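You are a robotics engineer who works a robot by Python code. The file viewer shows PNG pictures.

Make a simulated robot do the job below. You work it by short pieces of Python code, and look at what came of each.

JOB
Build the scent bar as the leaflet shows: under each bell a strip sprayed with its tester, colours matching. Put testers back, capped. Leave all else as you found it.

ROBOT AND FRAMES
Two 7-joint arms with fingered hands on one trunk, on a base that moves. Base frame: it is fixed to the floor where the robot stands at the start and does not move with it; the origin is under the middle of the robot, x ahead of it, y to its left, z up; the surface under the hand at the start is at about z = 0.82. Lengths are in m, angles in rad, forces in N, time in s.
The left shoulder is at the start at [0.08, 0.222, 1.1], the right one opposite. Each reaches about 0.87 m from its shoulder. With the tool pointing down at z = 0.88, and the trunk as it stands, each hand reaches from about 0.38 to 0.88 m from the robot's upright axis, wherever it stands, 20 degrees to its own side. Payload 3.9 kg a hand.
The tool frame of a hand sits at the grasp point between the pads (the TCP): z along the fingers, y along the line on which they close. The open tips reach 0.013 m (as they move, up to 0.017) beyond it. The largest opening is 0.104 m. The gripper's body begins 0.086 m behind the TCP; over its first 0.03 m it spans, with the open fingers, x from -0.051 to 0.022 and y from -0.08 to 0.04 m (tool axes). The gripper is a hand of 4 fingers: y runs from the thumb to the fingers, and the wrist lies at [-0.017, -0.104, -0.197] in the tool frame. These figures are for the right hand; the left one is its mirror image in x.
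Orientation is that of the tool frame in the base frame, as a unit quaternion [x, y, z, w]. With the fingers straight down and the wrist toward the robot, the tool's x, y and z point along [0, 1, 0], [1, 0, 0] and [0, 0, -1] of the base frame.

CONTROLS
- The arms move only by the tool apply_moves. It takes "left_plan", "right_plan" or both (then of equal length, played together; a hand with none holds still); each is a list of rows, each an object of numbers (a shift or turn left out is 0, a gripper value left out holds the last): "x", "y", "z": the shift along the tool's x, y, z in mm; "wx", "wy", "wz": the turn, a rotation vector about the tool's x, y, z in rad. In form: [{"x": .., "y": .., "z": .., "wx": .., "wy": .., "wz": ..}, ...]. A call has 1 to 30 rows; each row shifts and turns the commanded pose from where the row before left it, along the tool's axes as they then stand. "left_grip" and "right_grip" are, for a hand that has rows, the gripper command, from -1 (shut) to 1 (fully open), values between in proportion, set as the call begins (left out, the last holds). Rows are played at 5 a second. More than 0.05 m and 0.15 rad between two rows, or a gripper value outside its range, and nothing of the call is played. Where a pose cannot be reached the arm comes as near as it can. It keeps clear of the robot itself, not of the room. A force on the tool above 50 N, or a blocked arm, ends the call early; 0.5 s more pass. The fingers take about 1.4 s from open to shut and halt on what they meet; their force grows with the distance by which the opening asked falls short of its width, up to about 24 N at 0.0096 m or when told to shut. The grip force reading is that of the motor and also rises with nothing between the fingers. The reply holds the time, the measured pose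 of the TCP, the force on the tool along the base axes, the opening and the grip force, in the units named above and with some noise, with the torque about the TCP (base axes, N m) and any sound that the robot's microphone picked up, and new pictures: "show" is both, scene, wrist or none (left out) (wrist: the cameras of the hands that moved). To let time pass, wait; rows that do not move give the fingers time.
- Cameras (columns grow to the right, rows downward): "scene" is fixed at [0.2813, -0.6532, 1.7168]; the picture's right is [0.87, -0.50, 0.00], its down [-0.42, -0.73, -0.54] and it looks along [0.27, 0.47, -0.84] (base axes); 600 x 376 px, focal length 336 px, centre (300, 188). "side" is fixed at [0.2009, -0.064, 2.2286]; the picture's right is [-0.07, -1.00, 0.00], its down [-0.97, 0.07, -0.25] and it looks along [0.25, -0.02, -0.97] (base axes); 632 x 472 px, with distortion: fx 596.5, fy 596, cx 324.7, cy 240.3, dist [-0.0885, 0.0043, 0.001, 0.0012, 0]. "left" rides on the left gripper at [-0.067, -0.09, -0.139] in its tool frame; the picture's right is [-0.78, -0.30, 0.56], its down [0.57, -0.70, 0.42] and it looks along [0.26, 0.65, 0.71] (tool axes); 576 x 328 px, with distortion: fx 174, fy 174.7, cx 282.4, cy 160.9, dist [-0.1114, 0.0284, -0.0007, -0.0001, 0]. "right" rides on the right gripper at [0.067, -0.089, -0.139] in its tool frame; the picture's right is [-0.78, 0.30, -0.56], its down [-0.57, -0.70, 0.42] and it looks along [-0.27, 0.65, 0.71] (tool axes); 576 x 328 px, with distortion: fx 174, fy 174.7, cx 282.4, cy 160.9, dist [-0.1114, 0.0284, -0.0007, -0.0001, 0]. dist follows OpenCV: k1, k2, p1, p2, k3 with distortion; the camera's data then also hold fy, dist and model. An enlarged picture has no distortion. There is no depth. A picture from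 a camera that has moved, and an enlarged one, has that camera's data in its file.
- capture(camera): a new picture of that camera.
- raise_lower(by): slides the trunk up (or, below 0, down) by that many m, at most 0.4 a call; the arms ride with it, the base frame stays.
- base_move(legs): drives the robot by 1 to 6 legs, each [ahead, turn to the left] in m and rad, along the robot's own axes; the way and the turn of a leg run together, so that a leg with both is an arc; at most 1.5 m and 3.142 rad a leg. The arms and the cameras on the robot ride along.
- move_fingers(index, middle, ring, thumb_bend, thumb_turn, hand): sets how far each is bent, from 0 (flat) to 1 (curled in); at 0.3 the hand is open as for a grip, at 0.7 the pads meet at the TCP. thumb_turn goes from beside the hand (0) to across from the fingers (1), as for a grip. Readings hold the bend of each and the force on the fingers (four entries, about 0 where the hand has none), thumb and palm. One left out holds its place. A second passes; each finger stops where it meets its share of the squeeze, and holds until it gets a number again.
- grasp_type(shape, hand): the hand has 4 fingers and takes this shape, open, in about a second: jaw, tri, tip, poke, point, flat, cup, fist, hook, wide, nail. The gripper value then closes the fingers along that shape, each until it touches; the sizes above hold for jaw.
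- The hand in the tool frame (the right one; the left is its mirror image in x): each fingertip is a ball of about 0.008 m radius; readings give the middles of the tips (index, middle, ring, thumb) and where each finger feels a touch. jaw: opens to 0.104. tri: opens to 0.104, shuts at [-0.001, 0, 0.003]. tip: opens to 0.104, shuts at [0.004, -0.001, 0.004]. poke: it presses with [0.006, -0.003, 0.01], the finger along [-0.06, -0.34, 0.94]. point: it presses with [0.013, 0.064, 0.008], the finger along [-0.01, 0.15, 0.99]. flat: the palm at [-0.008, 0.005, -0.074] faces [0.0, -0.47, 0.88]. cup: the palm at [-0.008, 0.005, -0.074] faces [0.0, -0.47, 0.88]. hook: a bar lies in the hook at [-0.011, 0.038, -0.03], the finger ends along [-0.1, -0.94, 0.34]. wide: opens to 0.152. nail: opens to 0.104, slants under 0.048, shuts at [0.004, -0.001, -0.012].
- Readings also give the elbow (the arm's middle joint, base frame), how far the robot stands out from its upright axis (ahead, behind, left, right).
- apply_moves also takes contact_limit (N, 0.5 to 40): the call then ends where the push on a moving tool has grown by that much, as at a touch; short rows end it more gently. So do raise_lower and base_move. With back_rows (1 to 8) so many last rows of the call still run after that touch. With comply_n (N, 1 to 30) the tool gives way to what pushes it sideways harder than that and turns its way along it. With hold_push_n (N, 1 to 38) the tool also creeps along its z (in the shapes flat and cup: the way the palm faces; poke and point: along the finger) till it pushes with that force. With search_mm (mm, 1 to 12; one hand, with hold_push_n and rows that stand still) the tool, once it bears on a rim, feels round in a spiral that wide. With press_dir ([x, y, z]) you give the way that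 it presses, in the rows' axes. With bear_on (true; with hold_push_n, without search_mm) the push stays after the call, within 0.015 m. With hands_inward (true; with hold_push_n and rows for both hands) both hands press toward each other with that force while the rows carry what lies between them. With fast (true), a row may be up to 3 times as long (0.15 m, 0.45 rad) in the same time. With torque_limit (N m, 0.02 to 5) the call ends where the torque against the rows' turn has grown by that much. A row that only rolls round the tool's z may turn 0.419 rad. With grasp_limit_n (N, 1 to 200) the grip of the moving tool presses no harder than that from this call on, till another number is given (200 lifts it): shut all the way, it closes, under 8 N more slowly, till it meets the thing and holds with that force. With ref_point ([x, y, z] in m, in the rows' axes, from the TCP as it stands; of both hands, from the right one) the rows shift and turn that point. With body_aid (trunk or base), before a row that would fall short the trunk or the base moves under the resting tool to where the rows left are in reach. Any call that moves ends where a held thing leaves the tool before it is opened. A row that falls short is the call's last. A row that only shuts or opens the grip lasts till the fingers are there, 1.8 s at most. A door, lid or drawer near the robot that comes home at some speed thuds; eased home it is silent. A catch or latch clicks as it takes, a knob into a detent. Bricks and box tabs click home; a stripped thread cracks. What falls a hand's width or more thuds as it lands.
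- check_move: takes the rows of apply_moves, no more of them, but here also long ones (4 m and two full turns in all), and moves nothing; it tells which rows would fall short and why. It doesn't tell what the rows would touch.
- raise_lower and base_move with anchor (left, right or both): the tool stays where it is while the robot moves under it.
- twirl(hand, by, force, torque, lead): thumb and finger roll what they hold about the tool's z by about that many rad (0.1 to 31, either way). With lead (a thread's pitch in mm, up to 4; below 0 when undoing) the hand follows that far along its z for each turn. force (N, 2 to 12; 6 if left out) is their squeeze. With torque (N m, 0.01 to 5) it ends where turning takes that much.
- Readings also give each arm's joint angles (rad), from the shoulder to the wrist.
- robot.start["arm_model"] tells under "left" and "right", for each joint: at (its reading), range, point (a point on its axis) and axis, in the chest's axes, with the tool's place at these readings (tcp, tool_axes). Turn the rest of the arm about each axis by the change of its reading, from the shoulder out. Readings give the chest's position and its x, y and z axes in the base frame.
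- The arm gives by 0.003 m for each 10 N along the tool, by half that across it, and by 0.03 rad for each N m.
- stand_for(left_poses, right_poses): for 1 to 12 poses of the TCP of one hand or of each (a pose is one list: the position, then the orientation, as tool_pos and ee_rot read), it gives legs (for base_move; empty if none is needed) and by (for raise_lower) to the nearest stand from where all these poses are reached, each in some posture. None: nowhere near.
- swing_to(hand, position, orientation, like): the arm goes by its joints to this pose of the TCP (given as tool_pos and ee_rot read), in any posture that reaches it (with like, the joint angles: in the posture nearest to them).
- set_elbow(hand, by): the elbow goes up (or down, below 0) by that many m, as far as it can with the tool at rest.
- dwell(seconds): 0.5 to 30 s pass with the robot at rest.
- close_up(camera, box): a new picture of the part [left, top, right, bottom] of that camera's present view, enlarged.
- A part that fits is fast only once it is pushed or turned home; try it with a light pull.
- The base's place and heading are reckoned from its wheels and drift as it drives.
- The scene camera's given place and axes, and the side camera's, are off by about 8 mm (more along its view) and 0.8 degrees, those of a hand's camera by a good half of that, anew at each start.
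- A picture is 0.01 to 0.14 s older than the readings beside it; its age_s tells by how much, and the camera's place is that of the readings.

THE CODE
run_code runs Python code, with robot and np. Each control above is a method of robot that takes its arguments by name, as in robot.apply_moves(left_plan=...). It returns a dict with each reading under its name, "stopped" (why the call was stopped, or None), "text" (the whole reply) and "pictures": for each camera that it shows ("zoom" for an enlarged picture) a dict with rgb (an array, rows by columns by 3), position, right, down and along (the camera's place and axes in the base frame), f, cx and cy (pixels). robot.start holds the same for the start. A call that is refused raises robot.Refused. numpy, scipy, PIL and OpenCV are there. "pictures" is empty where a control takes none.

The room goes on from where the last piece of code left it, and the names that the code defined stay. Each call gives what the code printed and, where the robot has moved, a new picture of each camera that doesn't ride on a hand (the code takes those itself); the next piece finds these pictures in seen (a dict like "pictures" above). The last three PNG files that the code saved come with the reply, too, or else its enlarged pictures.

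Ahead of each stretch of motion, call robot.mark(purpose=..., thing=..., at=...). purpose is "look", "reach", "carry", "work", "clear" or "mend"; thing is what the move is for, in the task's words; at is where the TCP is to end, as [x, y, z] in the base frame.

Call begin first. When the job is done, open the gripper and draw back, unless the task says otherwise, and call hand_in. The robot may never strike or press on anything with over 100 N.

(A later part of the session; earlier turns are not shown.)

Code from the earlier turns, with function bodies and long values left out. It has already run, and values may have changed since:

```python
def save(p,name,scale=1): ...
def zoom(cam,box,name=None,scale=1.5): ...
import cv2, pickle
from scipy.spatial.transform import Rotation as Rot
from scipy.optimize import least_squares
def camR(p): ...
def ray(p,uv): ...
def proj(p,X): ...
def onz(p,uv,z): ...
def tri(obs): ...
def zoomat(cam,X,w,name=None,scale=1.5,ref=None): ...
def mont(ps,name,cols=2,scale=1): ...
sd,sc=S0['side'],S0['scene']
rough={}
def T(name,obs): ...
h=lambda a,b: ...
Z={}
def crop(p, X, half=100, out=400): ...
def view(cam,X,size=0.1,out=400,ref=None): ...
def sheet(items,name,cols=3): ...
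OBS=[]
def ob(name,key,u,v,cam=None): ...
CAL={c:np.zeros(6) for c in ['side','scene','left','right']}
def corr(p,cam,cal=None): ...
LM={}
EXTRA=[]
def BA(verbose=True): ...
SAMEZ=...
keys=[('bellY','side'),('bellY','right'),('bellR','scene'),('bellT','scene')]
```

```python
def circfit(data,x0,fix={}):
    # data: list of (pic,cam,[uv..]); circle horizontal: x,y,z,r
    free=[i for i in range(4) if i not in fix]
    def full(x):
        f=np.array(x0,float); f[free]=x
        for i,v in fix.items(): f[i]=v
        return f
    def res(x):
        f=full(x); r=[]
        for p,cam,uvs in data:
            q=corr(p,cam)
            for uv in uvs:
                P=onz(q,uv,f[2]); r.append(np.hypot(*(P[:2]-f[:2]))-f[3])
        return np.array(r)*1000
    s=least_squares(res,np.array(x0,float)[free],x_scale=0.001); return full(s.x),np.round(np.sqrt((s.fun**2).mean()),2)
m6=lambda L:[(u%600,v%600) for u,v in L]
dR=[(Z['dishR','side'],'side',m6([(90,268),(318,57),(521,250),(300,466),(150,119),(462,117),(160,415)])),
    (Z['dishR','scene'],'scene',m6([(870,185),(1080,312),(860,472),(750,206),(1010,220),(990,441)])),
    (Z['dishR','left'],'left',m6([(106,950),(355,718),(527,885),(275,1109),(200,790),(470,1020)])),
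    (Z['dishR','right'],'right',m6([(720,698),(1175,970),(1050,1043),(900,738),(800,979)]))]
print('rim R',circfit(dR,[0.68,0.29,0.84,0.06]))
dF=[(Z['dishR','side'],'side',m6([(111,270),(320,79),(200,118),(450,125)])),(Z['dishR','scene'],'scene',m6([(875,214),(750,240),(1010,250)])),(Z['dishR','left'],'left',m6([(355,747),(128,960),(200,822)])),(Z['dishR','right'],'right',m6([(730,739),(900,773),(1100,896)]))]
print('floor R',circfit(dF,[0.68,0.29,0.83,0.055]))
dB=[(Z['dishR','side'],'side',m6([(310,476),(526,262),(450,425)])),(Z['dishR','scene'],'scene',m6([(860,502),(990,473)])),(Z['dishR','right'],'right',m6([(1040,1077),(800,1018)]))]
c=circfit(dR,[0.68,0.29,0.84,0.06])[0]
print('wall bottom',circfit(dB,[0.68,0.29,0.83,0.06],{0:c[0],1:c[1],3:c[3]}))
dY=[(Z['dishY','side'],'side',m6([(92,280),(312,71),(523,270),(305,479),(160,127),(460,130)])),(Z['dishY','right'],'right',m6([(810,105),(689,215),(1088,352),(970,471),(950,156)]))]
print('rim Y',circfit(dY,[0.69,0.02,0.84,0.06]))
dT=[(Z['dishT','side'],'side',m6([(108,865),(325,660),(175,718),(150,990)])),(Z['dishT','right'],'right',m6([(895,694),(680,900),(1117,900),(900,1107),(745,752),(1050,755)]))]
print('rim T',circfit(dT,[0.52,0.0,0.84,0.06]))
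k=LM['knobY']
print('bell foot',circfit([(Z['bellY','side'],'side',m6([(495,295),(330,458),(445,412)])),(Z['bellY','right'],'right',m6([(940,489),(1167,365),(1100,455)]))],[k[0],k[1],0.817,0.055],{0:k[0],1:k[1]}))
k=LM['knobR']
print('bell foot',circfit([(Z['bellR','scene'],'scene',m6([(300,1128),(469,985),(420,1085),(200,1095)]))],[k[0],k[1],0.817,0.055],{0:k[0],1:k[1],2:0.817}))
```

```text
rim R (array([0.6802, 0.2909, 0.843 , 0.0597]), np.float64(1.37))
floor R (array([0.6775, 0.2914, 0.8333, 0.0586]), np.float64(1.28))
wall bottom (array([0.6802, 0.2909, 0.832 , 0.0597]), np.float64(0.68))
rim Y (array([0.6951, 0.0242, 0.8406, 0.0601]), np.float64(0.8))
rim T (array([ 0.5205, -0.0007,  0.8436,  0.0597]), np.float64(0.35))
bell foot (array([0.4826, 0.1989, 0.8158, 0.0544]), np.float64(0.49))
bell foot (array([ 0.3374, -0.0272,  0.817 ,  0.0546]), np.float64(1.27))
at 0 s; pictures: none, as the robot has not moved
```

```python
c=(LM['sTa']+LM['sTd'])/2
a=view('side',c,0.11,out=600); b=view('scene',c,0.11,out=600); d=view('right',LM['sTa'],0.08,out=600); e=view('left',LM['sYa'],0.1,out=600)
mont([a,b,d,e],'a.png',2)
z=zoom('side',[200,340,440,471],'b.png',2)
z=zoom('scene',[0,0,300,376],'c.png',2)
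```

```text
at 0 s; pictures: a.png, b.png, c.png
```

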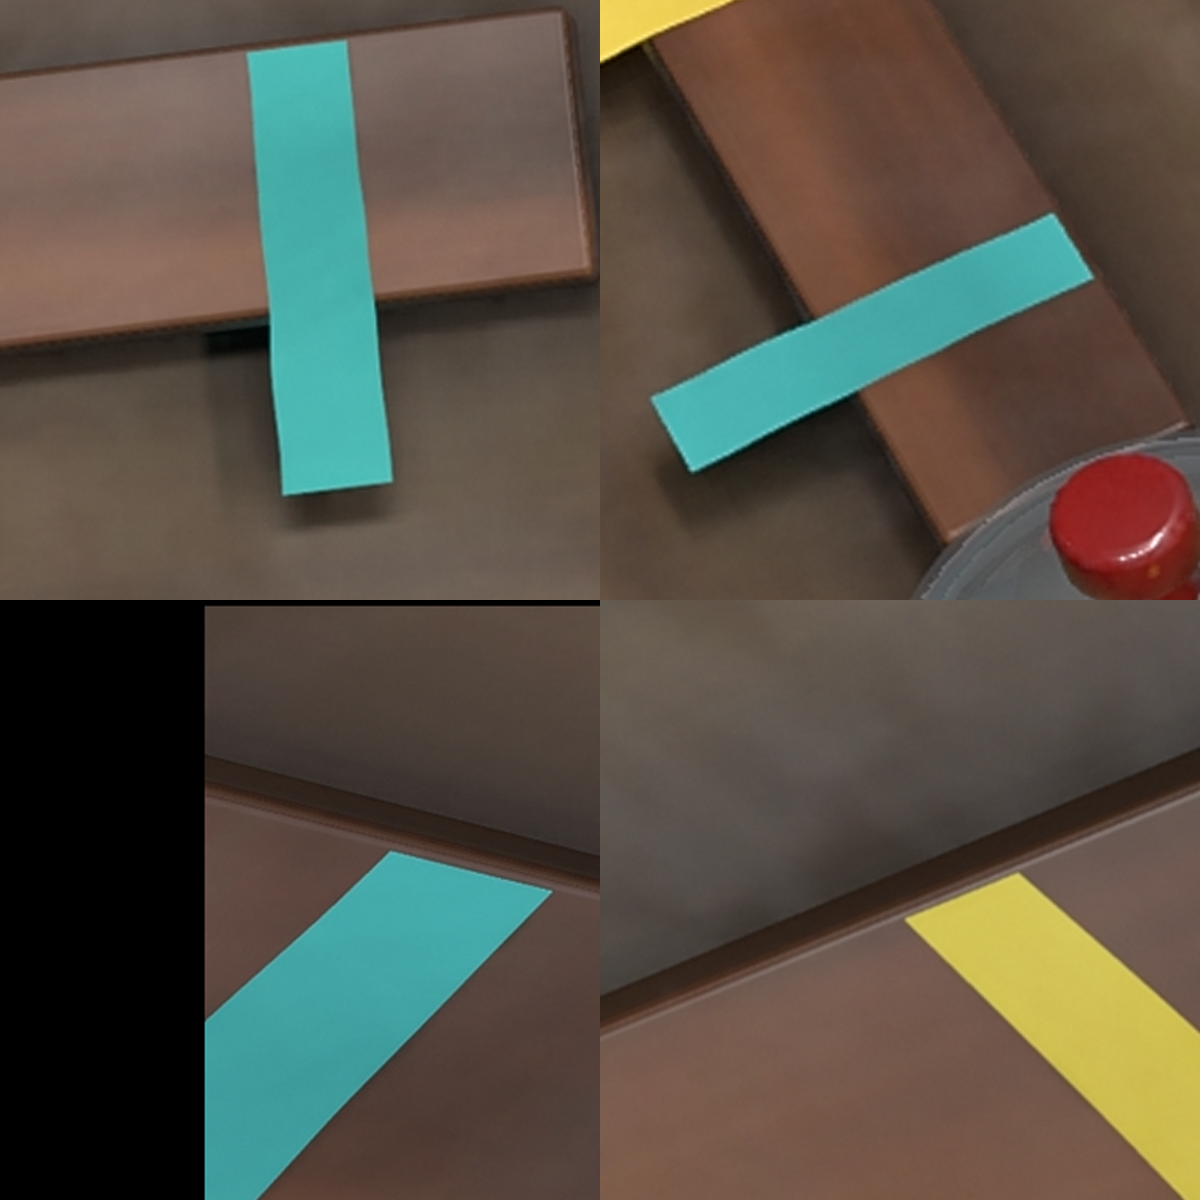

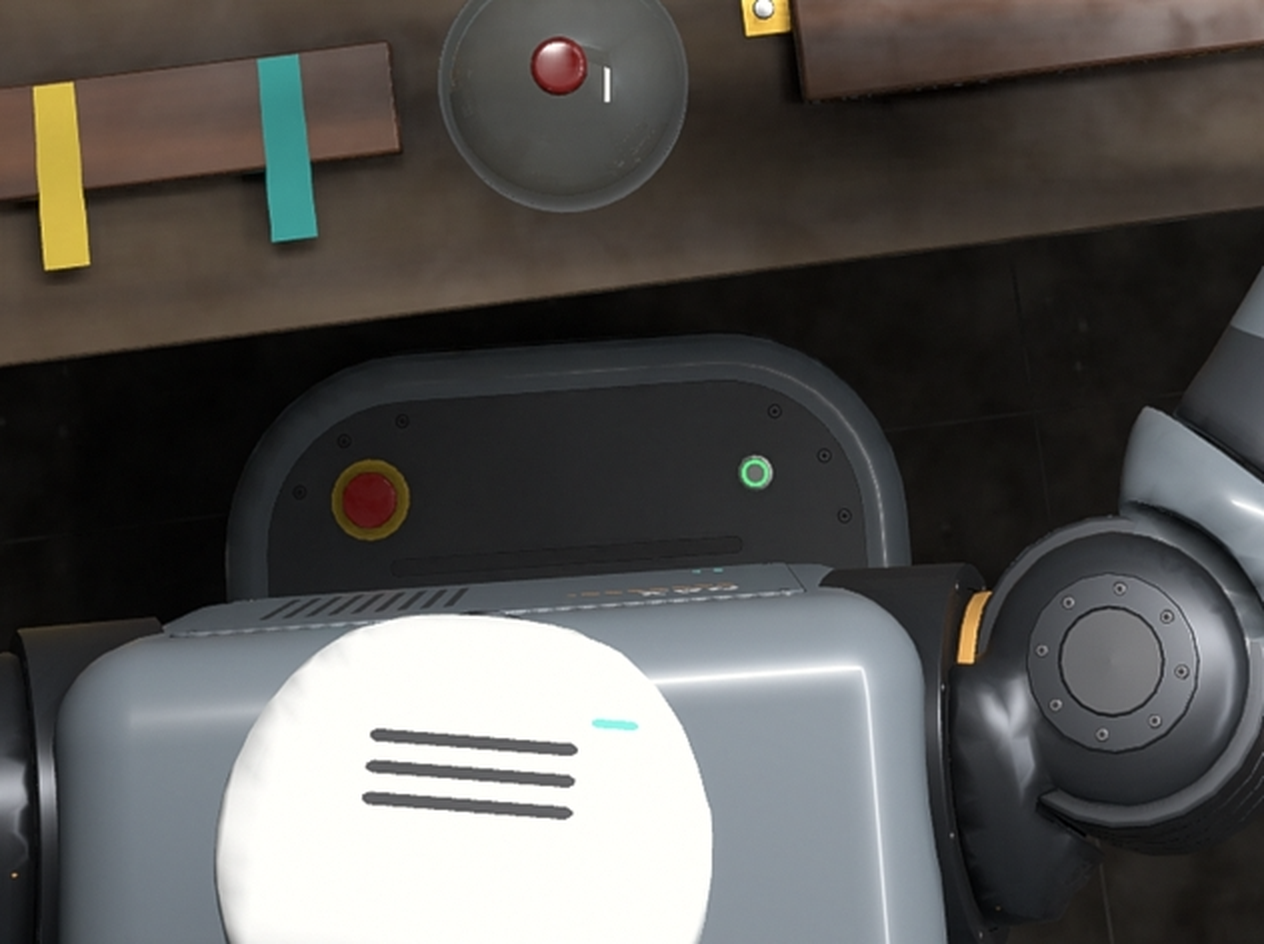

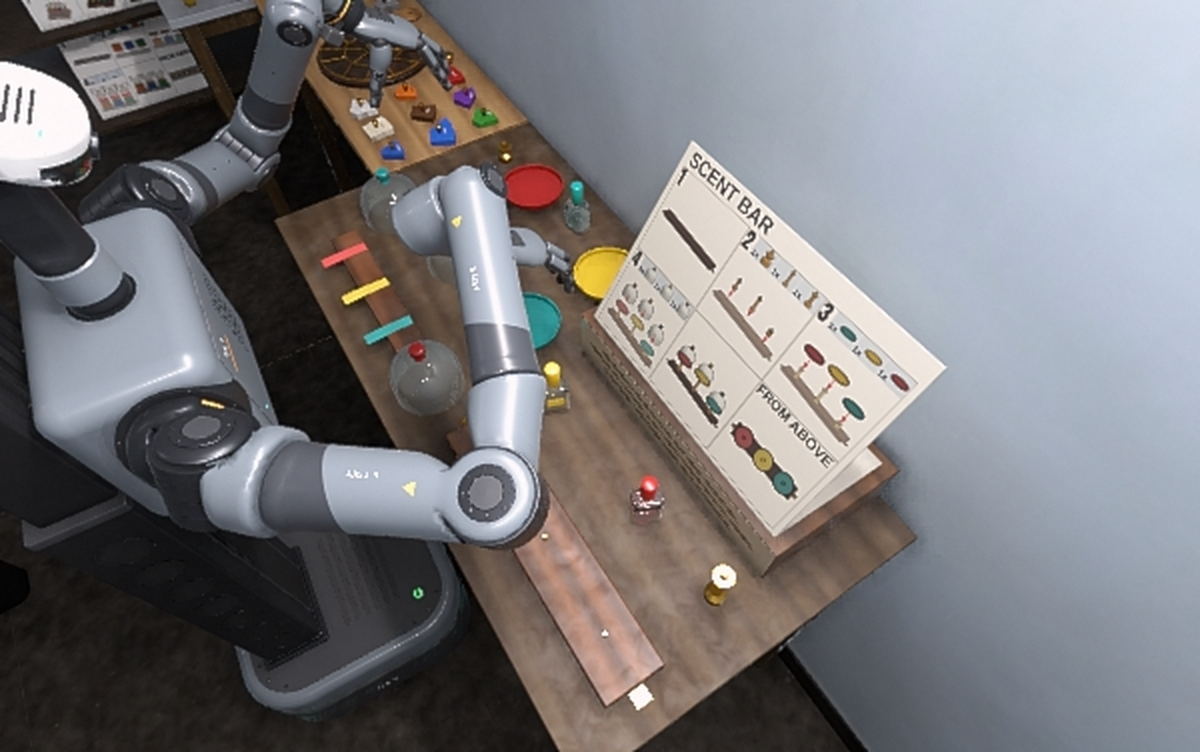

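```python
csd,csc=corr(sd,'side'),corr(sc,'scene')
for n,a,b in [('leafTL',(321.5,97),(346.5,71)),('leafTR',(531.5,75.5),(472.5,183.5)),('leafBR',(506,196),(387.5,268)),('leafBL',(329,212),(297,158)),('boxFRtop',(515,200),(387.5,271)),('boxFRbot',(504,211),(381,288))]:
    X,e=tri([(csd,a),(csc,b)]); rough[n]=X; print(n,X,np.round(np.array(e)*1000,1))
print('table corners',onz(csd,(563,337),0.817),onz(csc,(458,269),0.817),onz(csc,(138,109),0.817))
print('box left',onz(csd,(312,131),0.89),onz(csd,(319,213),0.89))
print('base front',onz(csd,(310,378),0.25),onz(csd,(243,420),0.25),onz(csd,(372,415),0.25),' chest front',onz(csd,(310,424),1.0),onz(csd,(310,430),1.17))
AM=robot.start['arm_model']
def fk(hand,q,frames=False):
    m=AM[hand]; R=np.eye(3); t=np.zeros(3); pts=[]; axs=[]
    for p,a,q0,qi in zip(m['point'],m['axis'],m['at'],q):
        p=np.array(p);a=np.array(a)/np.linalg.norm(a)
        pts.append(R@p+t); axs.append(R@a)
        Rj=Rot.from_rotvec(a*(qi-q0)).as_matrix(); t=t+R@(p-Rj@p); R=R@Rj
    P=R@np.array(m['tcp'])+t; Rt=R@np.array(m['tool_axes']).T
    return (P,Rt,np.array(pts),np.array(axs)) if frames else (P,Rt)
for hnd in ['left','right']:
    P,Rt,pts,axs=fk(hnd,np.zeros(7),True); print(hnd,P,'\n',Rt,'\n',pts,'\n',axs)
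```

```text
leafTL [ 0.7491 -0.0903  1.168 ] [0.2 0.2]
leafTR [ 0.7703 -0.506   1.1695] [0.2 0.2]
leafBR [ 0.6166 -0.5116  0.9025] [9. 9.]
leafBL [ 0.5963 -0.0959  0.9092] [2.3 2.3]
boxFRtop [ 0.599  -0.5222  0.9295] [10.4 10.4]
boxFRbot [ 0.6054 -0.5314  0.8115] [8.2 8.2]
table corners [ 0.2796 -0.6256  0.817 ] [ 0.8316 -0.5971  0.817 ] [0.224  0.4749 0.817 ]
box left [ 0.8052 -0.0694  0.89  ] [ 0.5989 -0.0729  0.89  ]
base front [ 0.2386 -0.0133  0.25  ] [0.1209 0.208  0.25  ] [ 0.1095 -0.2027  0.25  ]  chest front [ 0.1375 -0.026   1.    ] [ 0.1373 -0.0304  1.17  ]
left [ 0.0351  0.2677 -0.8497] 
 [[-0.0001  0.7987 -0.6018]
 [ 1.      0.0002  0.0001]
 [ 0.0002 -0.6018 -0.7987]] 
 [[ 0.0698  0.1535  0.0001]
 [ 0.0698  0.2229  0.0001]
 [ 0.0698  0.223  -0.0867]
 [ 0.0997  0.2229 -0.2891]
 [ 0.0699  0.2229 -0.3982]
 [ 0.0699  0.2845 -0.6299]
 [ 0.0699  0.2845 -0.6849]] 
 [[ 0.0001 -0.9553 -0.2956]
 [ 1.      0.      0.0002]
 [-0.0001 -0.      1.    ]
 [ 0.     -1.     -0.    ]
 [-0.0001 -0.0001  1.    ]
 [ 0.     -1.     -0.0001]
 [-0.0001 -0.0001  1.    ]]
right [ 0.0352 -0.2679 -0.8497] 
 [[-0.      0.7988 -0.6016]
 [ 1.      0.     -0.    ]
 [ 0.     -0.6016 -0.7988]] 
 [[ 0.0698 -0.1536  0.0001]
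 [ 0.0697 -0.2231  0.0001]
 [ 0.0698 -0.2231 -0.0867]
 [ 0.0996 -0.2231 -0.2891]
 [ 0.0699 -0.2232 -0.3982]
 [ 0.07   -0.2847 -0.63  ]
 [ 0.07   -0.2847 -0.6849]] 
 [[-0.0001 -0.9553  0.2955]
 [-1.      0.0001 -0.0003]
 [ 0.0003  0.0001 -1.    ]
 [-0.0001 -1.     -0.    ]
 [ 0.0002 -0.     -1.    ]
 [ 0.     -1.     -0.    ]
 [ 0.0003  0.     -1.    ]]
at 0 s; pictures: none, as the robot has not moved
```

```python
R0m=np.array([[0,1,0],[1,0,0],[0,0,-1.]]).T
def Rz(a): return Rot.from_rotvec([0,0,a]).as_matrix()
def ori(psi,alpha=0,roll=0):
    # psi: heading of tool y (deg), alpha: tilt of fingers toward that heading, roll: sideways lean about the heading
    return Rz(np.radians(psi))@Rot.from_rotvec([np.radians(roll),0,0]).as_matrix()@Rot.from_rotvec([0,-np.radians(alpha),0]).as_matrix()@R0m
_m={h:dict(p=np.array(AM[h]['point']),a=np.array(AM[h]['axis'])/np.linalg.norm(AM[h]['axis'],axis=1)[:,None],q0=np.array(AM[h]['at']),rng=np.array(AM[h]['range']),tcp=np.array(AM[h]['tcp']),R=np.array(AM[h]['tool_axes']).T) for h in AM}
for h in _m: _m[h]['K']=np.array([[[0,-a[2],a[1]],[a[2],0,-a[0]],[-a[1],a[0],0]] for a in _m[h]['a']]); _m[h]['K2']=_m[h]['K']@_m[h]['K']
def fkf(hand,q):
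    m=_m[hand]; d=q-m['q0']; Rj=np.eye(3)+np.sin(d)[:,None,None]*m['K']+(1-np.cos(d))[:,None,None]*m['K2']
    R=np.eye(3); t=np.zeros(3); pts=np.zeros((7,3)); axs=np.zeros((7,3))
    for i in range(7):
        p=m['p'][i]; pts[i]=R@p+t; axs[i]=R@m['a'][i]; t=t+R@(p-Rj[i]@p); R=R@Rj[i]
    return R@m['tcp']+t,R@m['R'],pts,axs
def logR(R):
    v=np.array([R[2,1]-R[1,2],R[0,2]-R[2,0],R[1,0]-R[0,1]])/2; s=np.linalg.norm(v); c=(np.trace(R)-1)/2
    if s<1e-6: return v if c>0 else Rot.from_matrix(R).as_rotvec()
    return v*np.arctan2(s,c)/s
def ik(hand,P,R,q,iters=60,center=0.0):
    m=_m[hand]; q=np.array(q,float); lo,hi=m['rng'][:,0]+0.03,m['rng'][:,1]-0.03; mid=(lo+hi)/2
    for it in range(iters):
        p,r,pts,axs=fkf(hand,q); e=np.concatenate([P-p,0.25*logR(R@r.T)])
        if np.linalg.norm(e)<2e-4 and (center==0 or it>iters*0.6): break
        J=np.vstack([np.cross(axs,p-pts).T,0.25*axs.T]); w=np.ones(7)
        for k in range(3):
            Jw=J*w; Ji=Jw.T@np.linalg.inv(Jw@Jw.T+1e-4*np.eye(6)); dq=w*(Ji@e)
            if center and it<iters*0.6:
                g=-((q-mid)/((hi-lo)/2))**5*center; dq+=w*(g-Ji@(Jw@g))
            bad=((q<=lo+1e-6)&(dq<0))|((q>=hi-1e-6)&(dq>0))
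            if not (bad&(w>0)).any(): break
            w[bad]=0
        n=np.abs(dq).max()
        if n>0.3: dq*=0.3/n
        q=np.clip(q+dq,lo,hi)
    p,r,_,_=fkf(hand,q); return q,np.linalg.norm(np.concatenate([P-p,0.25*logR(R@r.T)]))
def tochest(P,R,stand):
    x,y,th,z=stand; Rb=Rz(th); return Rb.T@(np.array(P)-[x,y,z]),Rb.T@R
def margin(hand,q):
    r=_m[hand]['rng']; return np.minimum(q-r[:,0],r[:,1]-q).min()
def boxdist(X,lo,hi):
    d=np.maximum(np.maximum(lo-X,X-hi),0); return np.linalg.norm(d,axis=-1)
def selfclear(hand,q):
    p,r,pts,axs=fkf(hand,q); sgn=1 if hand=='right' else -1
    S=[(pts[2]*(1-t)+pts[3]*t,0.052) for t in(0.45,0.7,1)]+[(pts[3]*(1-t)+pts[5]*t,0.048) for t in(.25,.5,.75,1)]+[(pts[6],0.045),(p+r@np.array([0.067*sgn,-0.089,-0.139]),0.02),(p+r@np.array([0,-0.01,-0.1]),0.045)]
    X=np.array([s[0] for s in S]); rr=np.array([s[1] for s in S])
    return (boxdist(X,np.array([-0.1,-0.13,-0.6]),np.array([0.12,0.13,0.06]))-0.02-rr).min()
QS={'left':np.array(robot.start['left_joint angles']),'right':np.array(robot.start['right_joint angles'])}
rng=np.random.default_rng(0)
def best(hand,P,R,stand=(0,0,0,1.097),n=10,allsol=False):
    Pc,Rc=tochest(P,R,stand); out=[]; r=_m[hand]['rng']
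    for k in range(n):
        q0=QS[hand] if k==0 else r[:,0]+(r[:,1]-r[:,0])*rng.uniform(0.15,0.85,7)
        q,e=ik(hand,Pc,Rc,q0,70,0.3)
        if e<1e-3 and selfclear(hand,q)>0: out.append((margin(hand,q),q))
    out.sort(key=lambda a:-a[0])
    return out if allsol else (out[0] if out else None)
pins=[np.array([0.3707,-0.2,0.847]),np.array([0.379,-0.3487,0.847]),np.array([0.388,-0.497,0.847])]
import time; t0=time.time()
for stand in [(0,0,0,1.097),(0,0,-0.35,1.097),(0,0,-0.55,1.097)]:
  print('stand',stand)
  for hand in ['left','right']:
    for n,P in [('pin1',pins[0]+[0,0,.04]),('pin2',pins[1]+[0,0,.08]),('pin3',pins[2]+[0,0,.02]),('dishR',[0.68,0.29,0.84]),('postS',[0.68,0.414,0.84]),('dishY',[0.695,0.024,0.84])]:
        s=''
        for psi in [-90,-60,-30,0,30,60,90]:
            b=best(hand,P,ori(psi),stand,4); s+=' %4d:%s'%(psi,'%.2f'%b[0] if b else ' -- ')
        print(hand,n,s)
print(time.time()-t0)
```

```text
stand (0, 0, 0, 1.097)
left pin1   -90:0.50  -60:0.67  -30:0.73    0:0.51   30:0.42   60:0.16   90:0.17
left pin2   -90:0.43  -60:0.44  -30:0.35    0:0.18   30: --    60: --    90: -- 
left pin3   -90: --   -60: --   -30: --     0: --    30: --    60: --    90: -- 
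left dishR   -90:0.42  -60:0.91  -30:0.98    0:0.83   30:0.91   60:0.69   90:0.29
left postS   -90: --   -60:0.60  -30:0.82    0:0.99   30:0.94   60:0.82   90:0.37
left dishY   -90:0.69  -60:0.94  -30:0.91    0:0.88   30:0.47   60:0.26   90: -- 
right pin1   -90:0.31  -60:0.11  -30: --     0: --    30:0.03   60: --    90:0.33
right pin2   -90:0.14  -60:0.11  -30:0.03    0:0.11   30:0.25   60:0.55   90:0.57
right pin3   -90:0.47  -60:0.32  -30:0.37    0:0.24   30:0.30   60:0.62   90:0.31
right dishR   -90: --   -60: --   -30: --     0: --    30: --    60: --    90: -- 
right postS   -90: --   -60: --   -30: --     0: --    30: --    60: --    90: -- 
right dishY   -90: --   -60:0.08  -30:0.71    0:0.91   30:1.00   60:0.88   90:0.49
stand (0, 0, -0.35, 1.097)
left pin1   -90:0.20  -60:0.18  -30:0.14    0:0.24   30:0.19   60:0.38   90:0.14
left pin2   -90:0.70  -60:0.75  -30:0.74    0:0.52   30:0.38   60:0.14   90: -- 
left pin3   -90:0.29  -60:0.29  -30:0.12    0: --    30: --    60: --    90: -- 
left dishR   -90:0.65  -60:0.87  -30:0.75    0:0.62   30:0.80   60:0.67   90:0.30
left postS   -90:0.23  -60:0.74  -30:0.80    0:0.84   30:0.71   60:0.80   90:0.55
left dishY   -90:0.96  -60:0.85  -30:0.71    0:0.66   30:0.75   60:0.49   90:0.32
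right pin1   -90:0.43  -60:0.40  -30:0.22    0:0.16   30:0.20   60:0.12   90:0.63
right pin2   -90:0.35  -60:0.34  -30:0.25    0:0.33   30:0.24   60:0.68   90:0.63
right pin3   -90:0.48  -60:0.55  -30:0.56    0:0.39   30:0.85   60:0.85   90:0.38
right dishR   -90: --   -60: --   -30: --     0: --    30: --    60: --    90: -- 
right postS   -90: --   -60: --   -30: --     0: --    30: --    60: --    90: -- 
right dishY   -90: --   -60: --   -30: --     0:0.22   30:0.26   60: --    90: -- 
stand (0, 0, -0.55, 1.097)
left pin1   -90:0.05  -60:0.24  -30:0.03    0:0.45   30:0.46   60:0.03   90: -- 
left pin2   -90:0.52  -60:0.47  -30:0.81    0:0.53   30:0.38   60:0.13   90:0.03
left pin3   -90:0.60  -60:0.64  -30:0.46    0:0.20   30: --    60: --    90: -- 
left dishR   -90:0.73  -60:0.67  -30:0.68    0:0.55   30:0.54   60:0.56   90:0.40
left postS   -90:0.25  -60:0.71  -30:0.69    0:0.72   30:0.62   60:0.62   90:0.64
left dishY   -90:1.04  -60:0.70  -30:0.56    0:0.53   30:0.39   60:0.31   90:0.22
right pin1   -90:0.47  -60:0.56  -30:0.39    0:0.34   30:0.12   60:0.59   90:0.48
right pin2   -90:0.44  -60:0.52  -30:0.42    0:0.36   30:0.29   60:0.51   90:0.54
right pin3   -90:0.55  -60:0.72  -30:0.71    0:0.47   30:0.71   60:0.70   90:0.36
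right dishR   -90: --   -60: --   -30: --     0: --    30: --    60: --    90: -- 
right postS   -90: --   -60: --   -30: --     0: --    30: --    60: --    90: -- 
right dishY   -90: --   -60: --   -30: --     0: --    30: --    60: --    90: -- 
11.3780198097229
at 0 s; pictures: none, as the robot has not moved
```

```python
z=zoom('side',[420,330,631,471],'a.png',1.6)
z=zoom('side',[0,280,260,471],'b.png',1.6)
def scan(hand,n,P,psis,stand,alpha=0):
    s=''
    for psi in psis:
        b=best(hand,P,ori(psi,alpha),stand,6); s+=' %4d:%s'%(psi,'%.2f'%b[0] if b else ' -- ')
    print(hand,n,'z%.2f'%stand[3],s)
for zc in [1.097,1.2,1.3]:
    st=(0,0,-0.42,zc)
    scan('left','stripT',[0.29,0.097,0.84],[-87,93,3],st)
    scan('left','stripR',[0.28,0.293,0.84],[-87,93,3],st)
    scan('left','pin3',[0.388,-0.497,0.87],[-100,-85,-70,-55,-40],st)
    scan('left','pin1',[0.371,-0.2,0.88],[-100,-85,-70,-55,-40,-20,0],st)
    scan('left','bellT',[0.426,0.369,0.915],[-90,-60,-30,0,30],st)
    scan('right','work',[0.5,0.0,0.9],[0,30,60,90,120],st)
    scan('right','bellR',[0.337,-0.027,0.915],[0,30,60,90,120],st)
    scan('right','pin1',[0.371,-0.2,0.99],[-30,0,30,60,90,120],st)
```

```text
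left stripT z1.10   -87: --    93: --     3: -- 
left stripR z1.10   -87:0.15   93: --     3: -- 
left pin3 z1.10  -100:0.38  -85:0.46  -70:0.42  -55:0.39  -40:0.32
left pin1 z1.10  -100:0.31  -85:0.15  -70:0.39  -55:0.18  -40:0.36  -20:0.11    0:0.19
left bellT z1.10   -90:0.47  -60:0.40  -30:0.45    0:0.24   30:0.08
right work z1.10     0:0.77   30:0.63   60:0.73   90:0.65  120:0.54
right bellR z1.10     0:0.34   30:0.31   60:0.22   90:0.50  120:0.71
right pin1 z1.10   -30:0.31    0:0.27   30:0.12   60:0.18   90:0.67  120:0.53
left stripT z1.20   -87:0.03   93: --     3: -- 
left stripR z1.20   -87:0.12   93: --     3:0.03
left pin3 z1.20  -100:0.24  -85:0.31  -70:0.30  -55:0.26  -40:0.19
left pin1 z1.20  -100:0.33  -85:0.45  -70:0.46  -55:0.31  -40:0.36  -20:0.52    0:0.29
left bellT z1.20   -90:0.34  -60:0.36  -30:0.12    0: --    30:0.10
right work z1.20     0:0.63   30:0.71   60:0.63   90:0.67  120:0.43
right bellR z1.20     0:0.40   30:0.35   60:0.25   90:0.34  120:0.52
right pin1 z1.20   -30:0.28    0:0.22   30:0.18   60:0.16   90:0.69  120:0.66
left stripT z1.30   -87:0.34   93:0.48    3: -- 
left stripR z1.30   -87:0.28   93:0.03    3:0.15
left pin3 z1.30  -100: --   -85: --   -70:0.05  -55: --   -40: -- 
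left pin1 z1.30  -100:0.52  -85:0.57  -70:0.50  -55:0.52  -40:0.56  -20: --     0: -- 
left bellT z1.30   -90:0.52  -60:0.44  -30:0.37    0:0.31   30:0.23
right work z1.30     0:0.49   30:0.62   60:0.61   90:0.52  120:0.14
right bellR z1.30     0:0.51   30:0.33   60:0.55   90:0.74  120:0.81
right pin1 z1.30   -30:0.36    0:0.28   30:0.41   60:0.56   90:0.79  120:0.74
at 0 s; pictures: a.png, b.png
```

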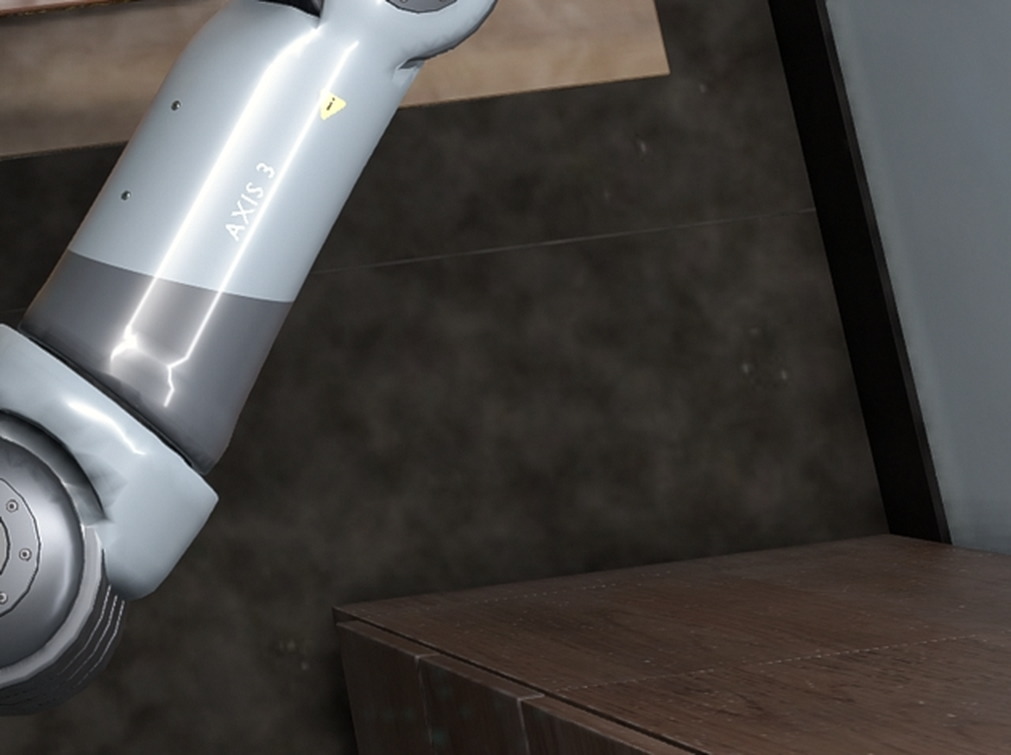

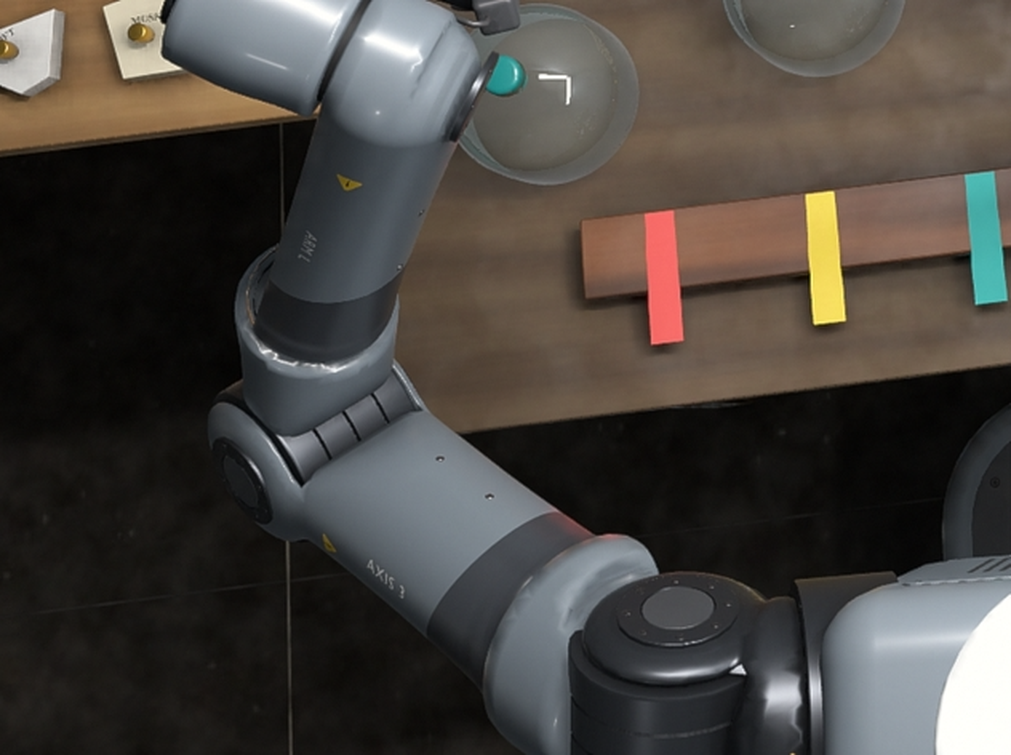

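```python
r=robot.capture(camera='right'); print(r.keys()); print(r['text'])
ps=[robot.capture(camera='right')['pictures']['right'] for i in range(6)]
print(np.array([p['position'] for p in ps])); print(np.array([p['along'] for p in ps]))
r=robot.check_move(left_plan=[{'x':-200,'y':0,'z':0},{'x':-500,'y':-100,'z':100,'wz':1.0}]); print(r)
r=robot.check_move(left_plan=[{'x':-20,'y':0,'z':0}]); print(r)
print(robot.stand_for(left_poses=[[0.388,-0.497,0.87]+list(Rot.from_matrix(ori(-70)).as_quat()),[0.68,0.414,0.85]+list(Rot.from_matrix(ori(0)).as_quat())]))
```

```text
dict_keys(['stopped', 'text', 'taken', 'pictures'])
taken
[[0.4132 0.0199 1.1209]
 [0.4132 0.0199 1.1209]
 [0.4132 0.0199 1.1209]
 [0.4132 0.0199 1.1209]
 [0.4132 0.0199 1.1209]
 [0.4132 0.0199 1.1209]]
[[ 0.6482 -0.2647 -0.714 ]
 [ 0.6482 -0.2647 -0.714 ]
 [ 0.6482 -0.2647 -0.714 ]
 [ 0.6482 -0.2647 -0.714 ]
 [ 0.6482 -0.2647 -0.714 ]
 [ 0.6482 -0.2647 -0.714 ]]
{'stopped': None, 'text': 'left hand would fall short: row 2 (row 2: the arm would meet the other arm; short by 0.398 m and 0.768 rad; the last pose is in reach with the trunk moved by 0.1 m; with body_aid the robot looks for a place from which the rows are in reach)\nleft fingertips at the last pose, as now bent (base frame): [[0.424, -0.416, 0.971], [0.443, -0.404, 0.97], [0.464, -0.391, 0.974], [0.369, -0.309, 0.973]]', 'left hand would fall short': 'row 2 (row 2: the arm would meet the other arm; short by 0.398 m and 0.768 rad; the last pose is in reach with the trunk moved by 0.1 m; with body_aid the robot looks for a place from which the rows are in reach)', 'left fingertips at the last pose, as now bent (base frame)': [[0.424, -0.416, 0.971], [0.443, -0.404, 0.97], [0.464, -0.391, 0.974], [0.369, -0.309, 0.973]], 'pictures': {}}
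{'stopped': None, 'text': 'every row is in reach\nleft fingertips at the last pose, as now bent (base frame): [[0.561, 0.308, 1.071], [0.562, 0.331, 1.07], [0.562, 0.355, 1.074], [0.442, 0.32, 1.073]]', 'every row is in reach': '', 'left fingertips at the last pose, as now bent (base frame)': [[0.561, 0.308, 1.071], [0.562, 0.331, 1.07], [0.562, 0.355, 1.074], [0.442, 0.32, 1.073]], 'pictures': {}}
{'stopped': None, 'text': 'legs: [[0.0, -0.785], [0.2121, 0.0], [0.0, 0.785]]\nby: 0.1', 'legs': [[0.0, -0.785], [0.2121, 0.0], [0.0, 0.785]], 'by': 0.1, 'pictures': {}}
at 0 s; pictures: scene, side
```

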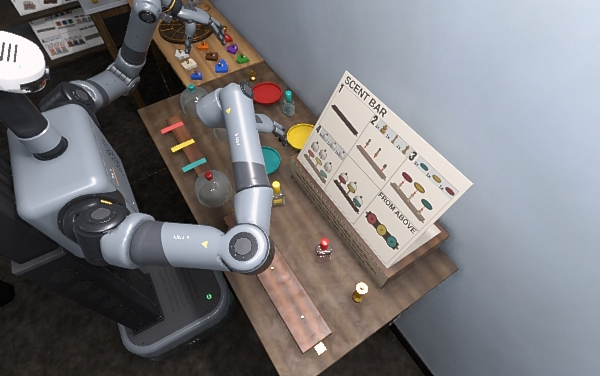

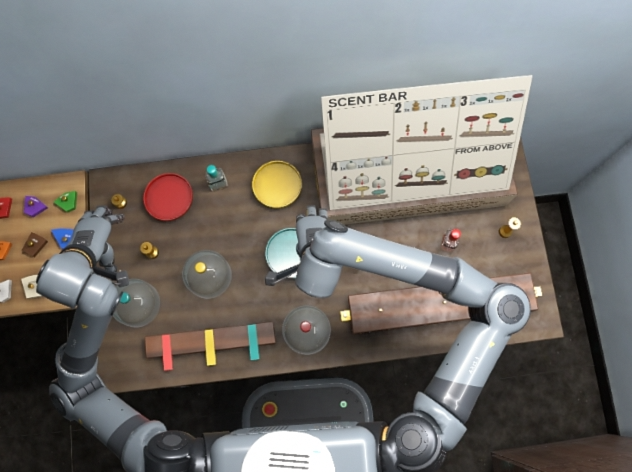

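```python
def circ(c,r,n=48,R=None):
    t=np.linspace(0,2*np.pi,n); P=np.c_[r*np.cos(t),r*np.sin(t),0*t]
    return np.array(c)+(P if R is None else P@R.T)
def overlay(p,cam,polys,col=(0,255,0),raw=False):
    q=p if raw else corr(p,cam); im=np.ascontiguousarray(p['rgb']).copy()
    for P in polys:
        uv=np.atleast_2d(proj(q,P))
        if len(uv)==1: cv2.drawMarker(im,tuple(int(round(a)) for a in uv[0]),col,cv2.MARKER_CROSS,12,1)
        else: cv2.polylines(im,[np.round(uv*16).astype(np.int32)],False,col,1,cv2.LINE_AA,4)
    return im
ZT=0.8165
def postrings(top,H):
    x,y,z=top; b=z-H
    return [circ([x,y,zz],r) for zz,r in [(b,.016),(b+.013,.016),(b+.019,.008),(z-.019,.008),(z-.012,.014),(z,.0045)]]
ims=[]
for n,cams in [('postL',['right','scene']),('postS',['scene','left']),('postM',['side','left'])]:
    H=LM[n][2]-ZT
    for c in cams:
        v=view(c,LM[n]-[0,0,H/2],0.13 if n=='postL' else 0.08,out=600); Z[n,c,'big']=v; ims.append(overlay(v,c,postrings(LM[n],H)))
mont(ims[:4],'a.png',2); mont(ims[4:],'b.png',2)
ims=[]
for n,c in [('capT','right'),('capR','right'),('knobY','right'),('knobT','scene')]:
    x,y,z=LM[n]; v=view(c,LM[n]-[0,0,0.04 if 'cap' in n else 0.01],0.14 if 'cap' in n else 0.07,out=600); Z[n,c,'big']=v
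    rings=[(z-.001,.0105),(z-.036,.0105)] if 'cap' in n else [(z-.003,.0125),(z-.013,.0125),(z-.026,.009)]
    ims.append(overlay(v,c,[circ([x,y,zz],r) for zz,r in rings]+[[x,y,ZT]]))
mont(ims,'c.png',2)
```

```text
at 0 s; pictures: a.png, b.png, c.png
```

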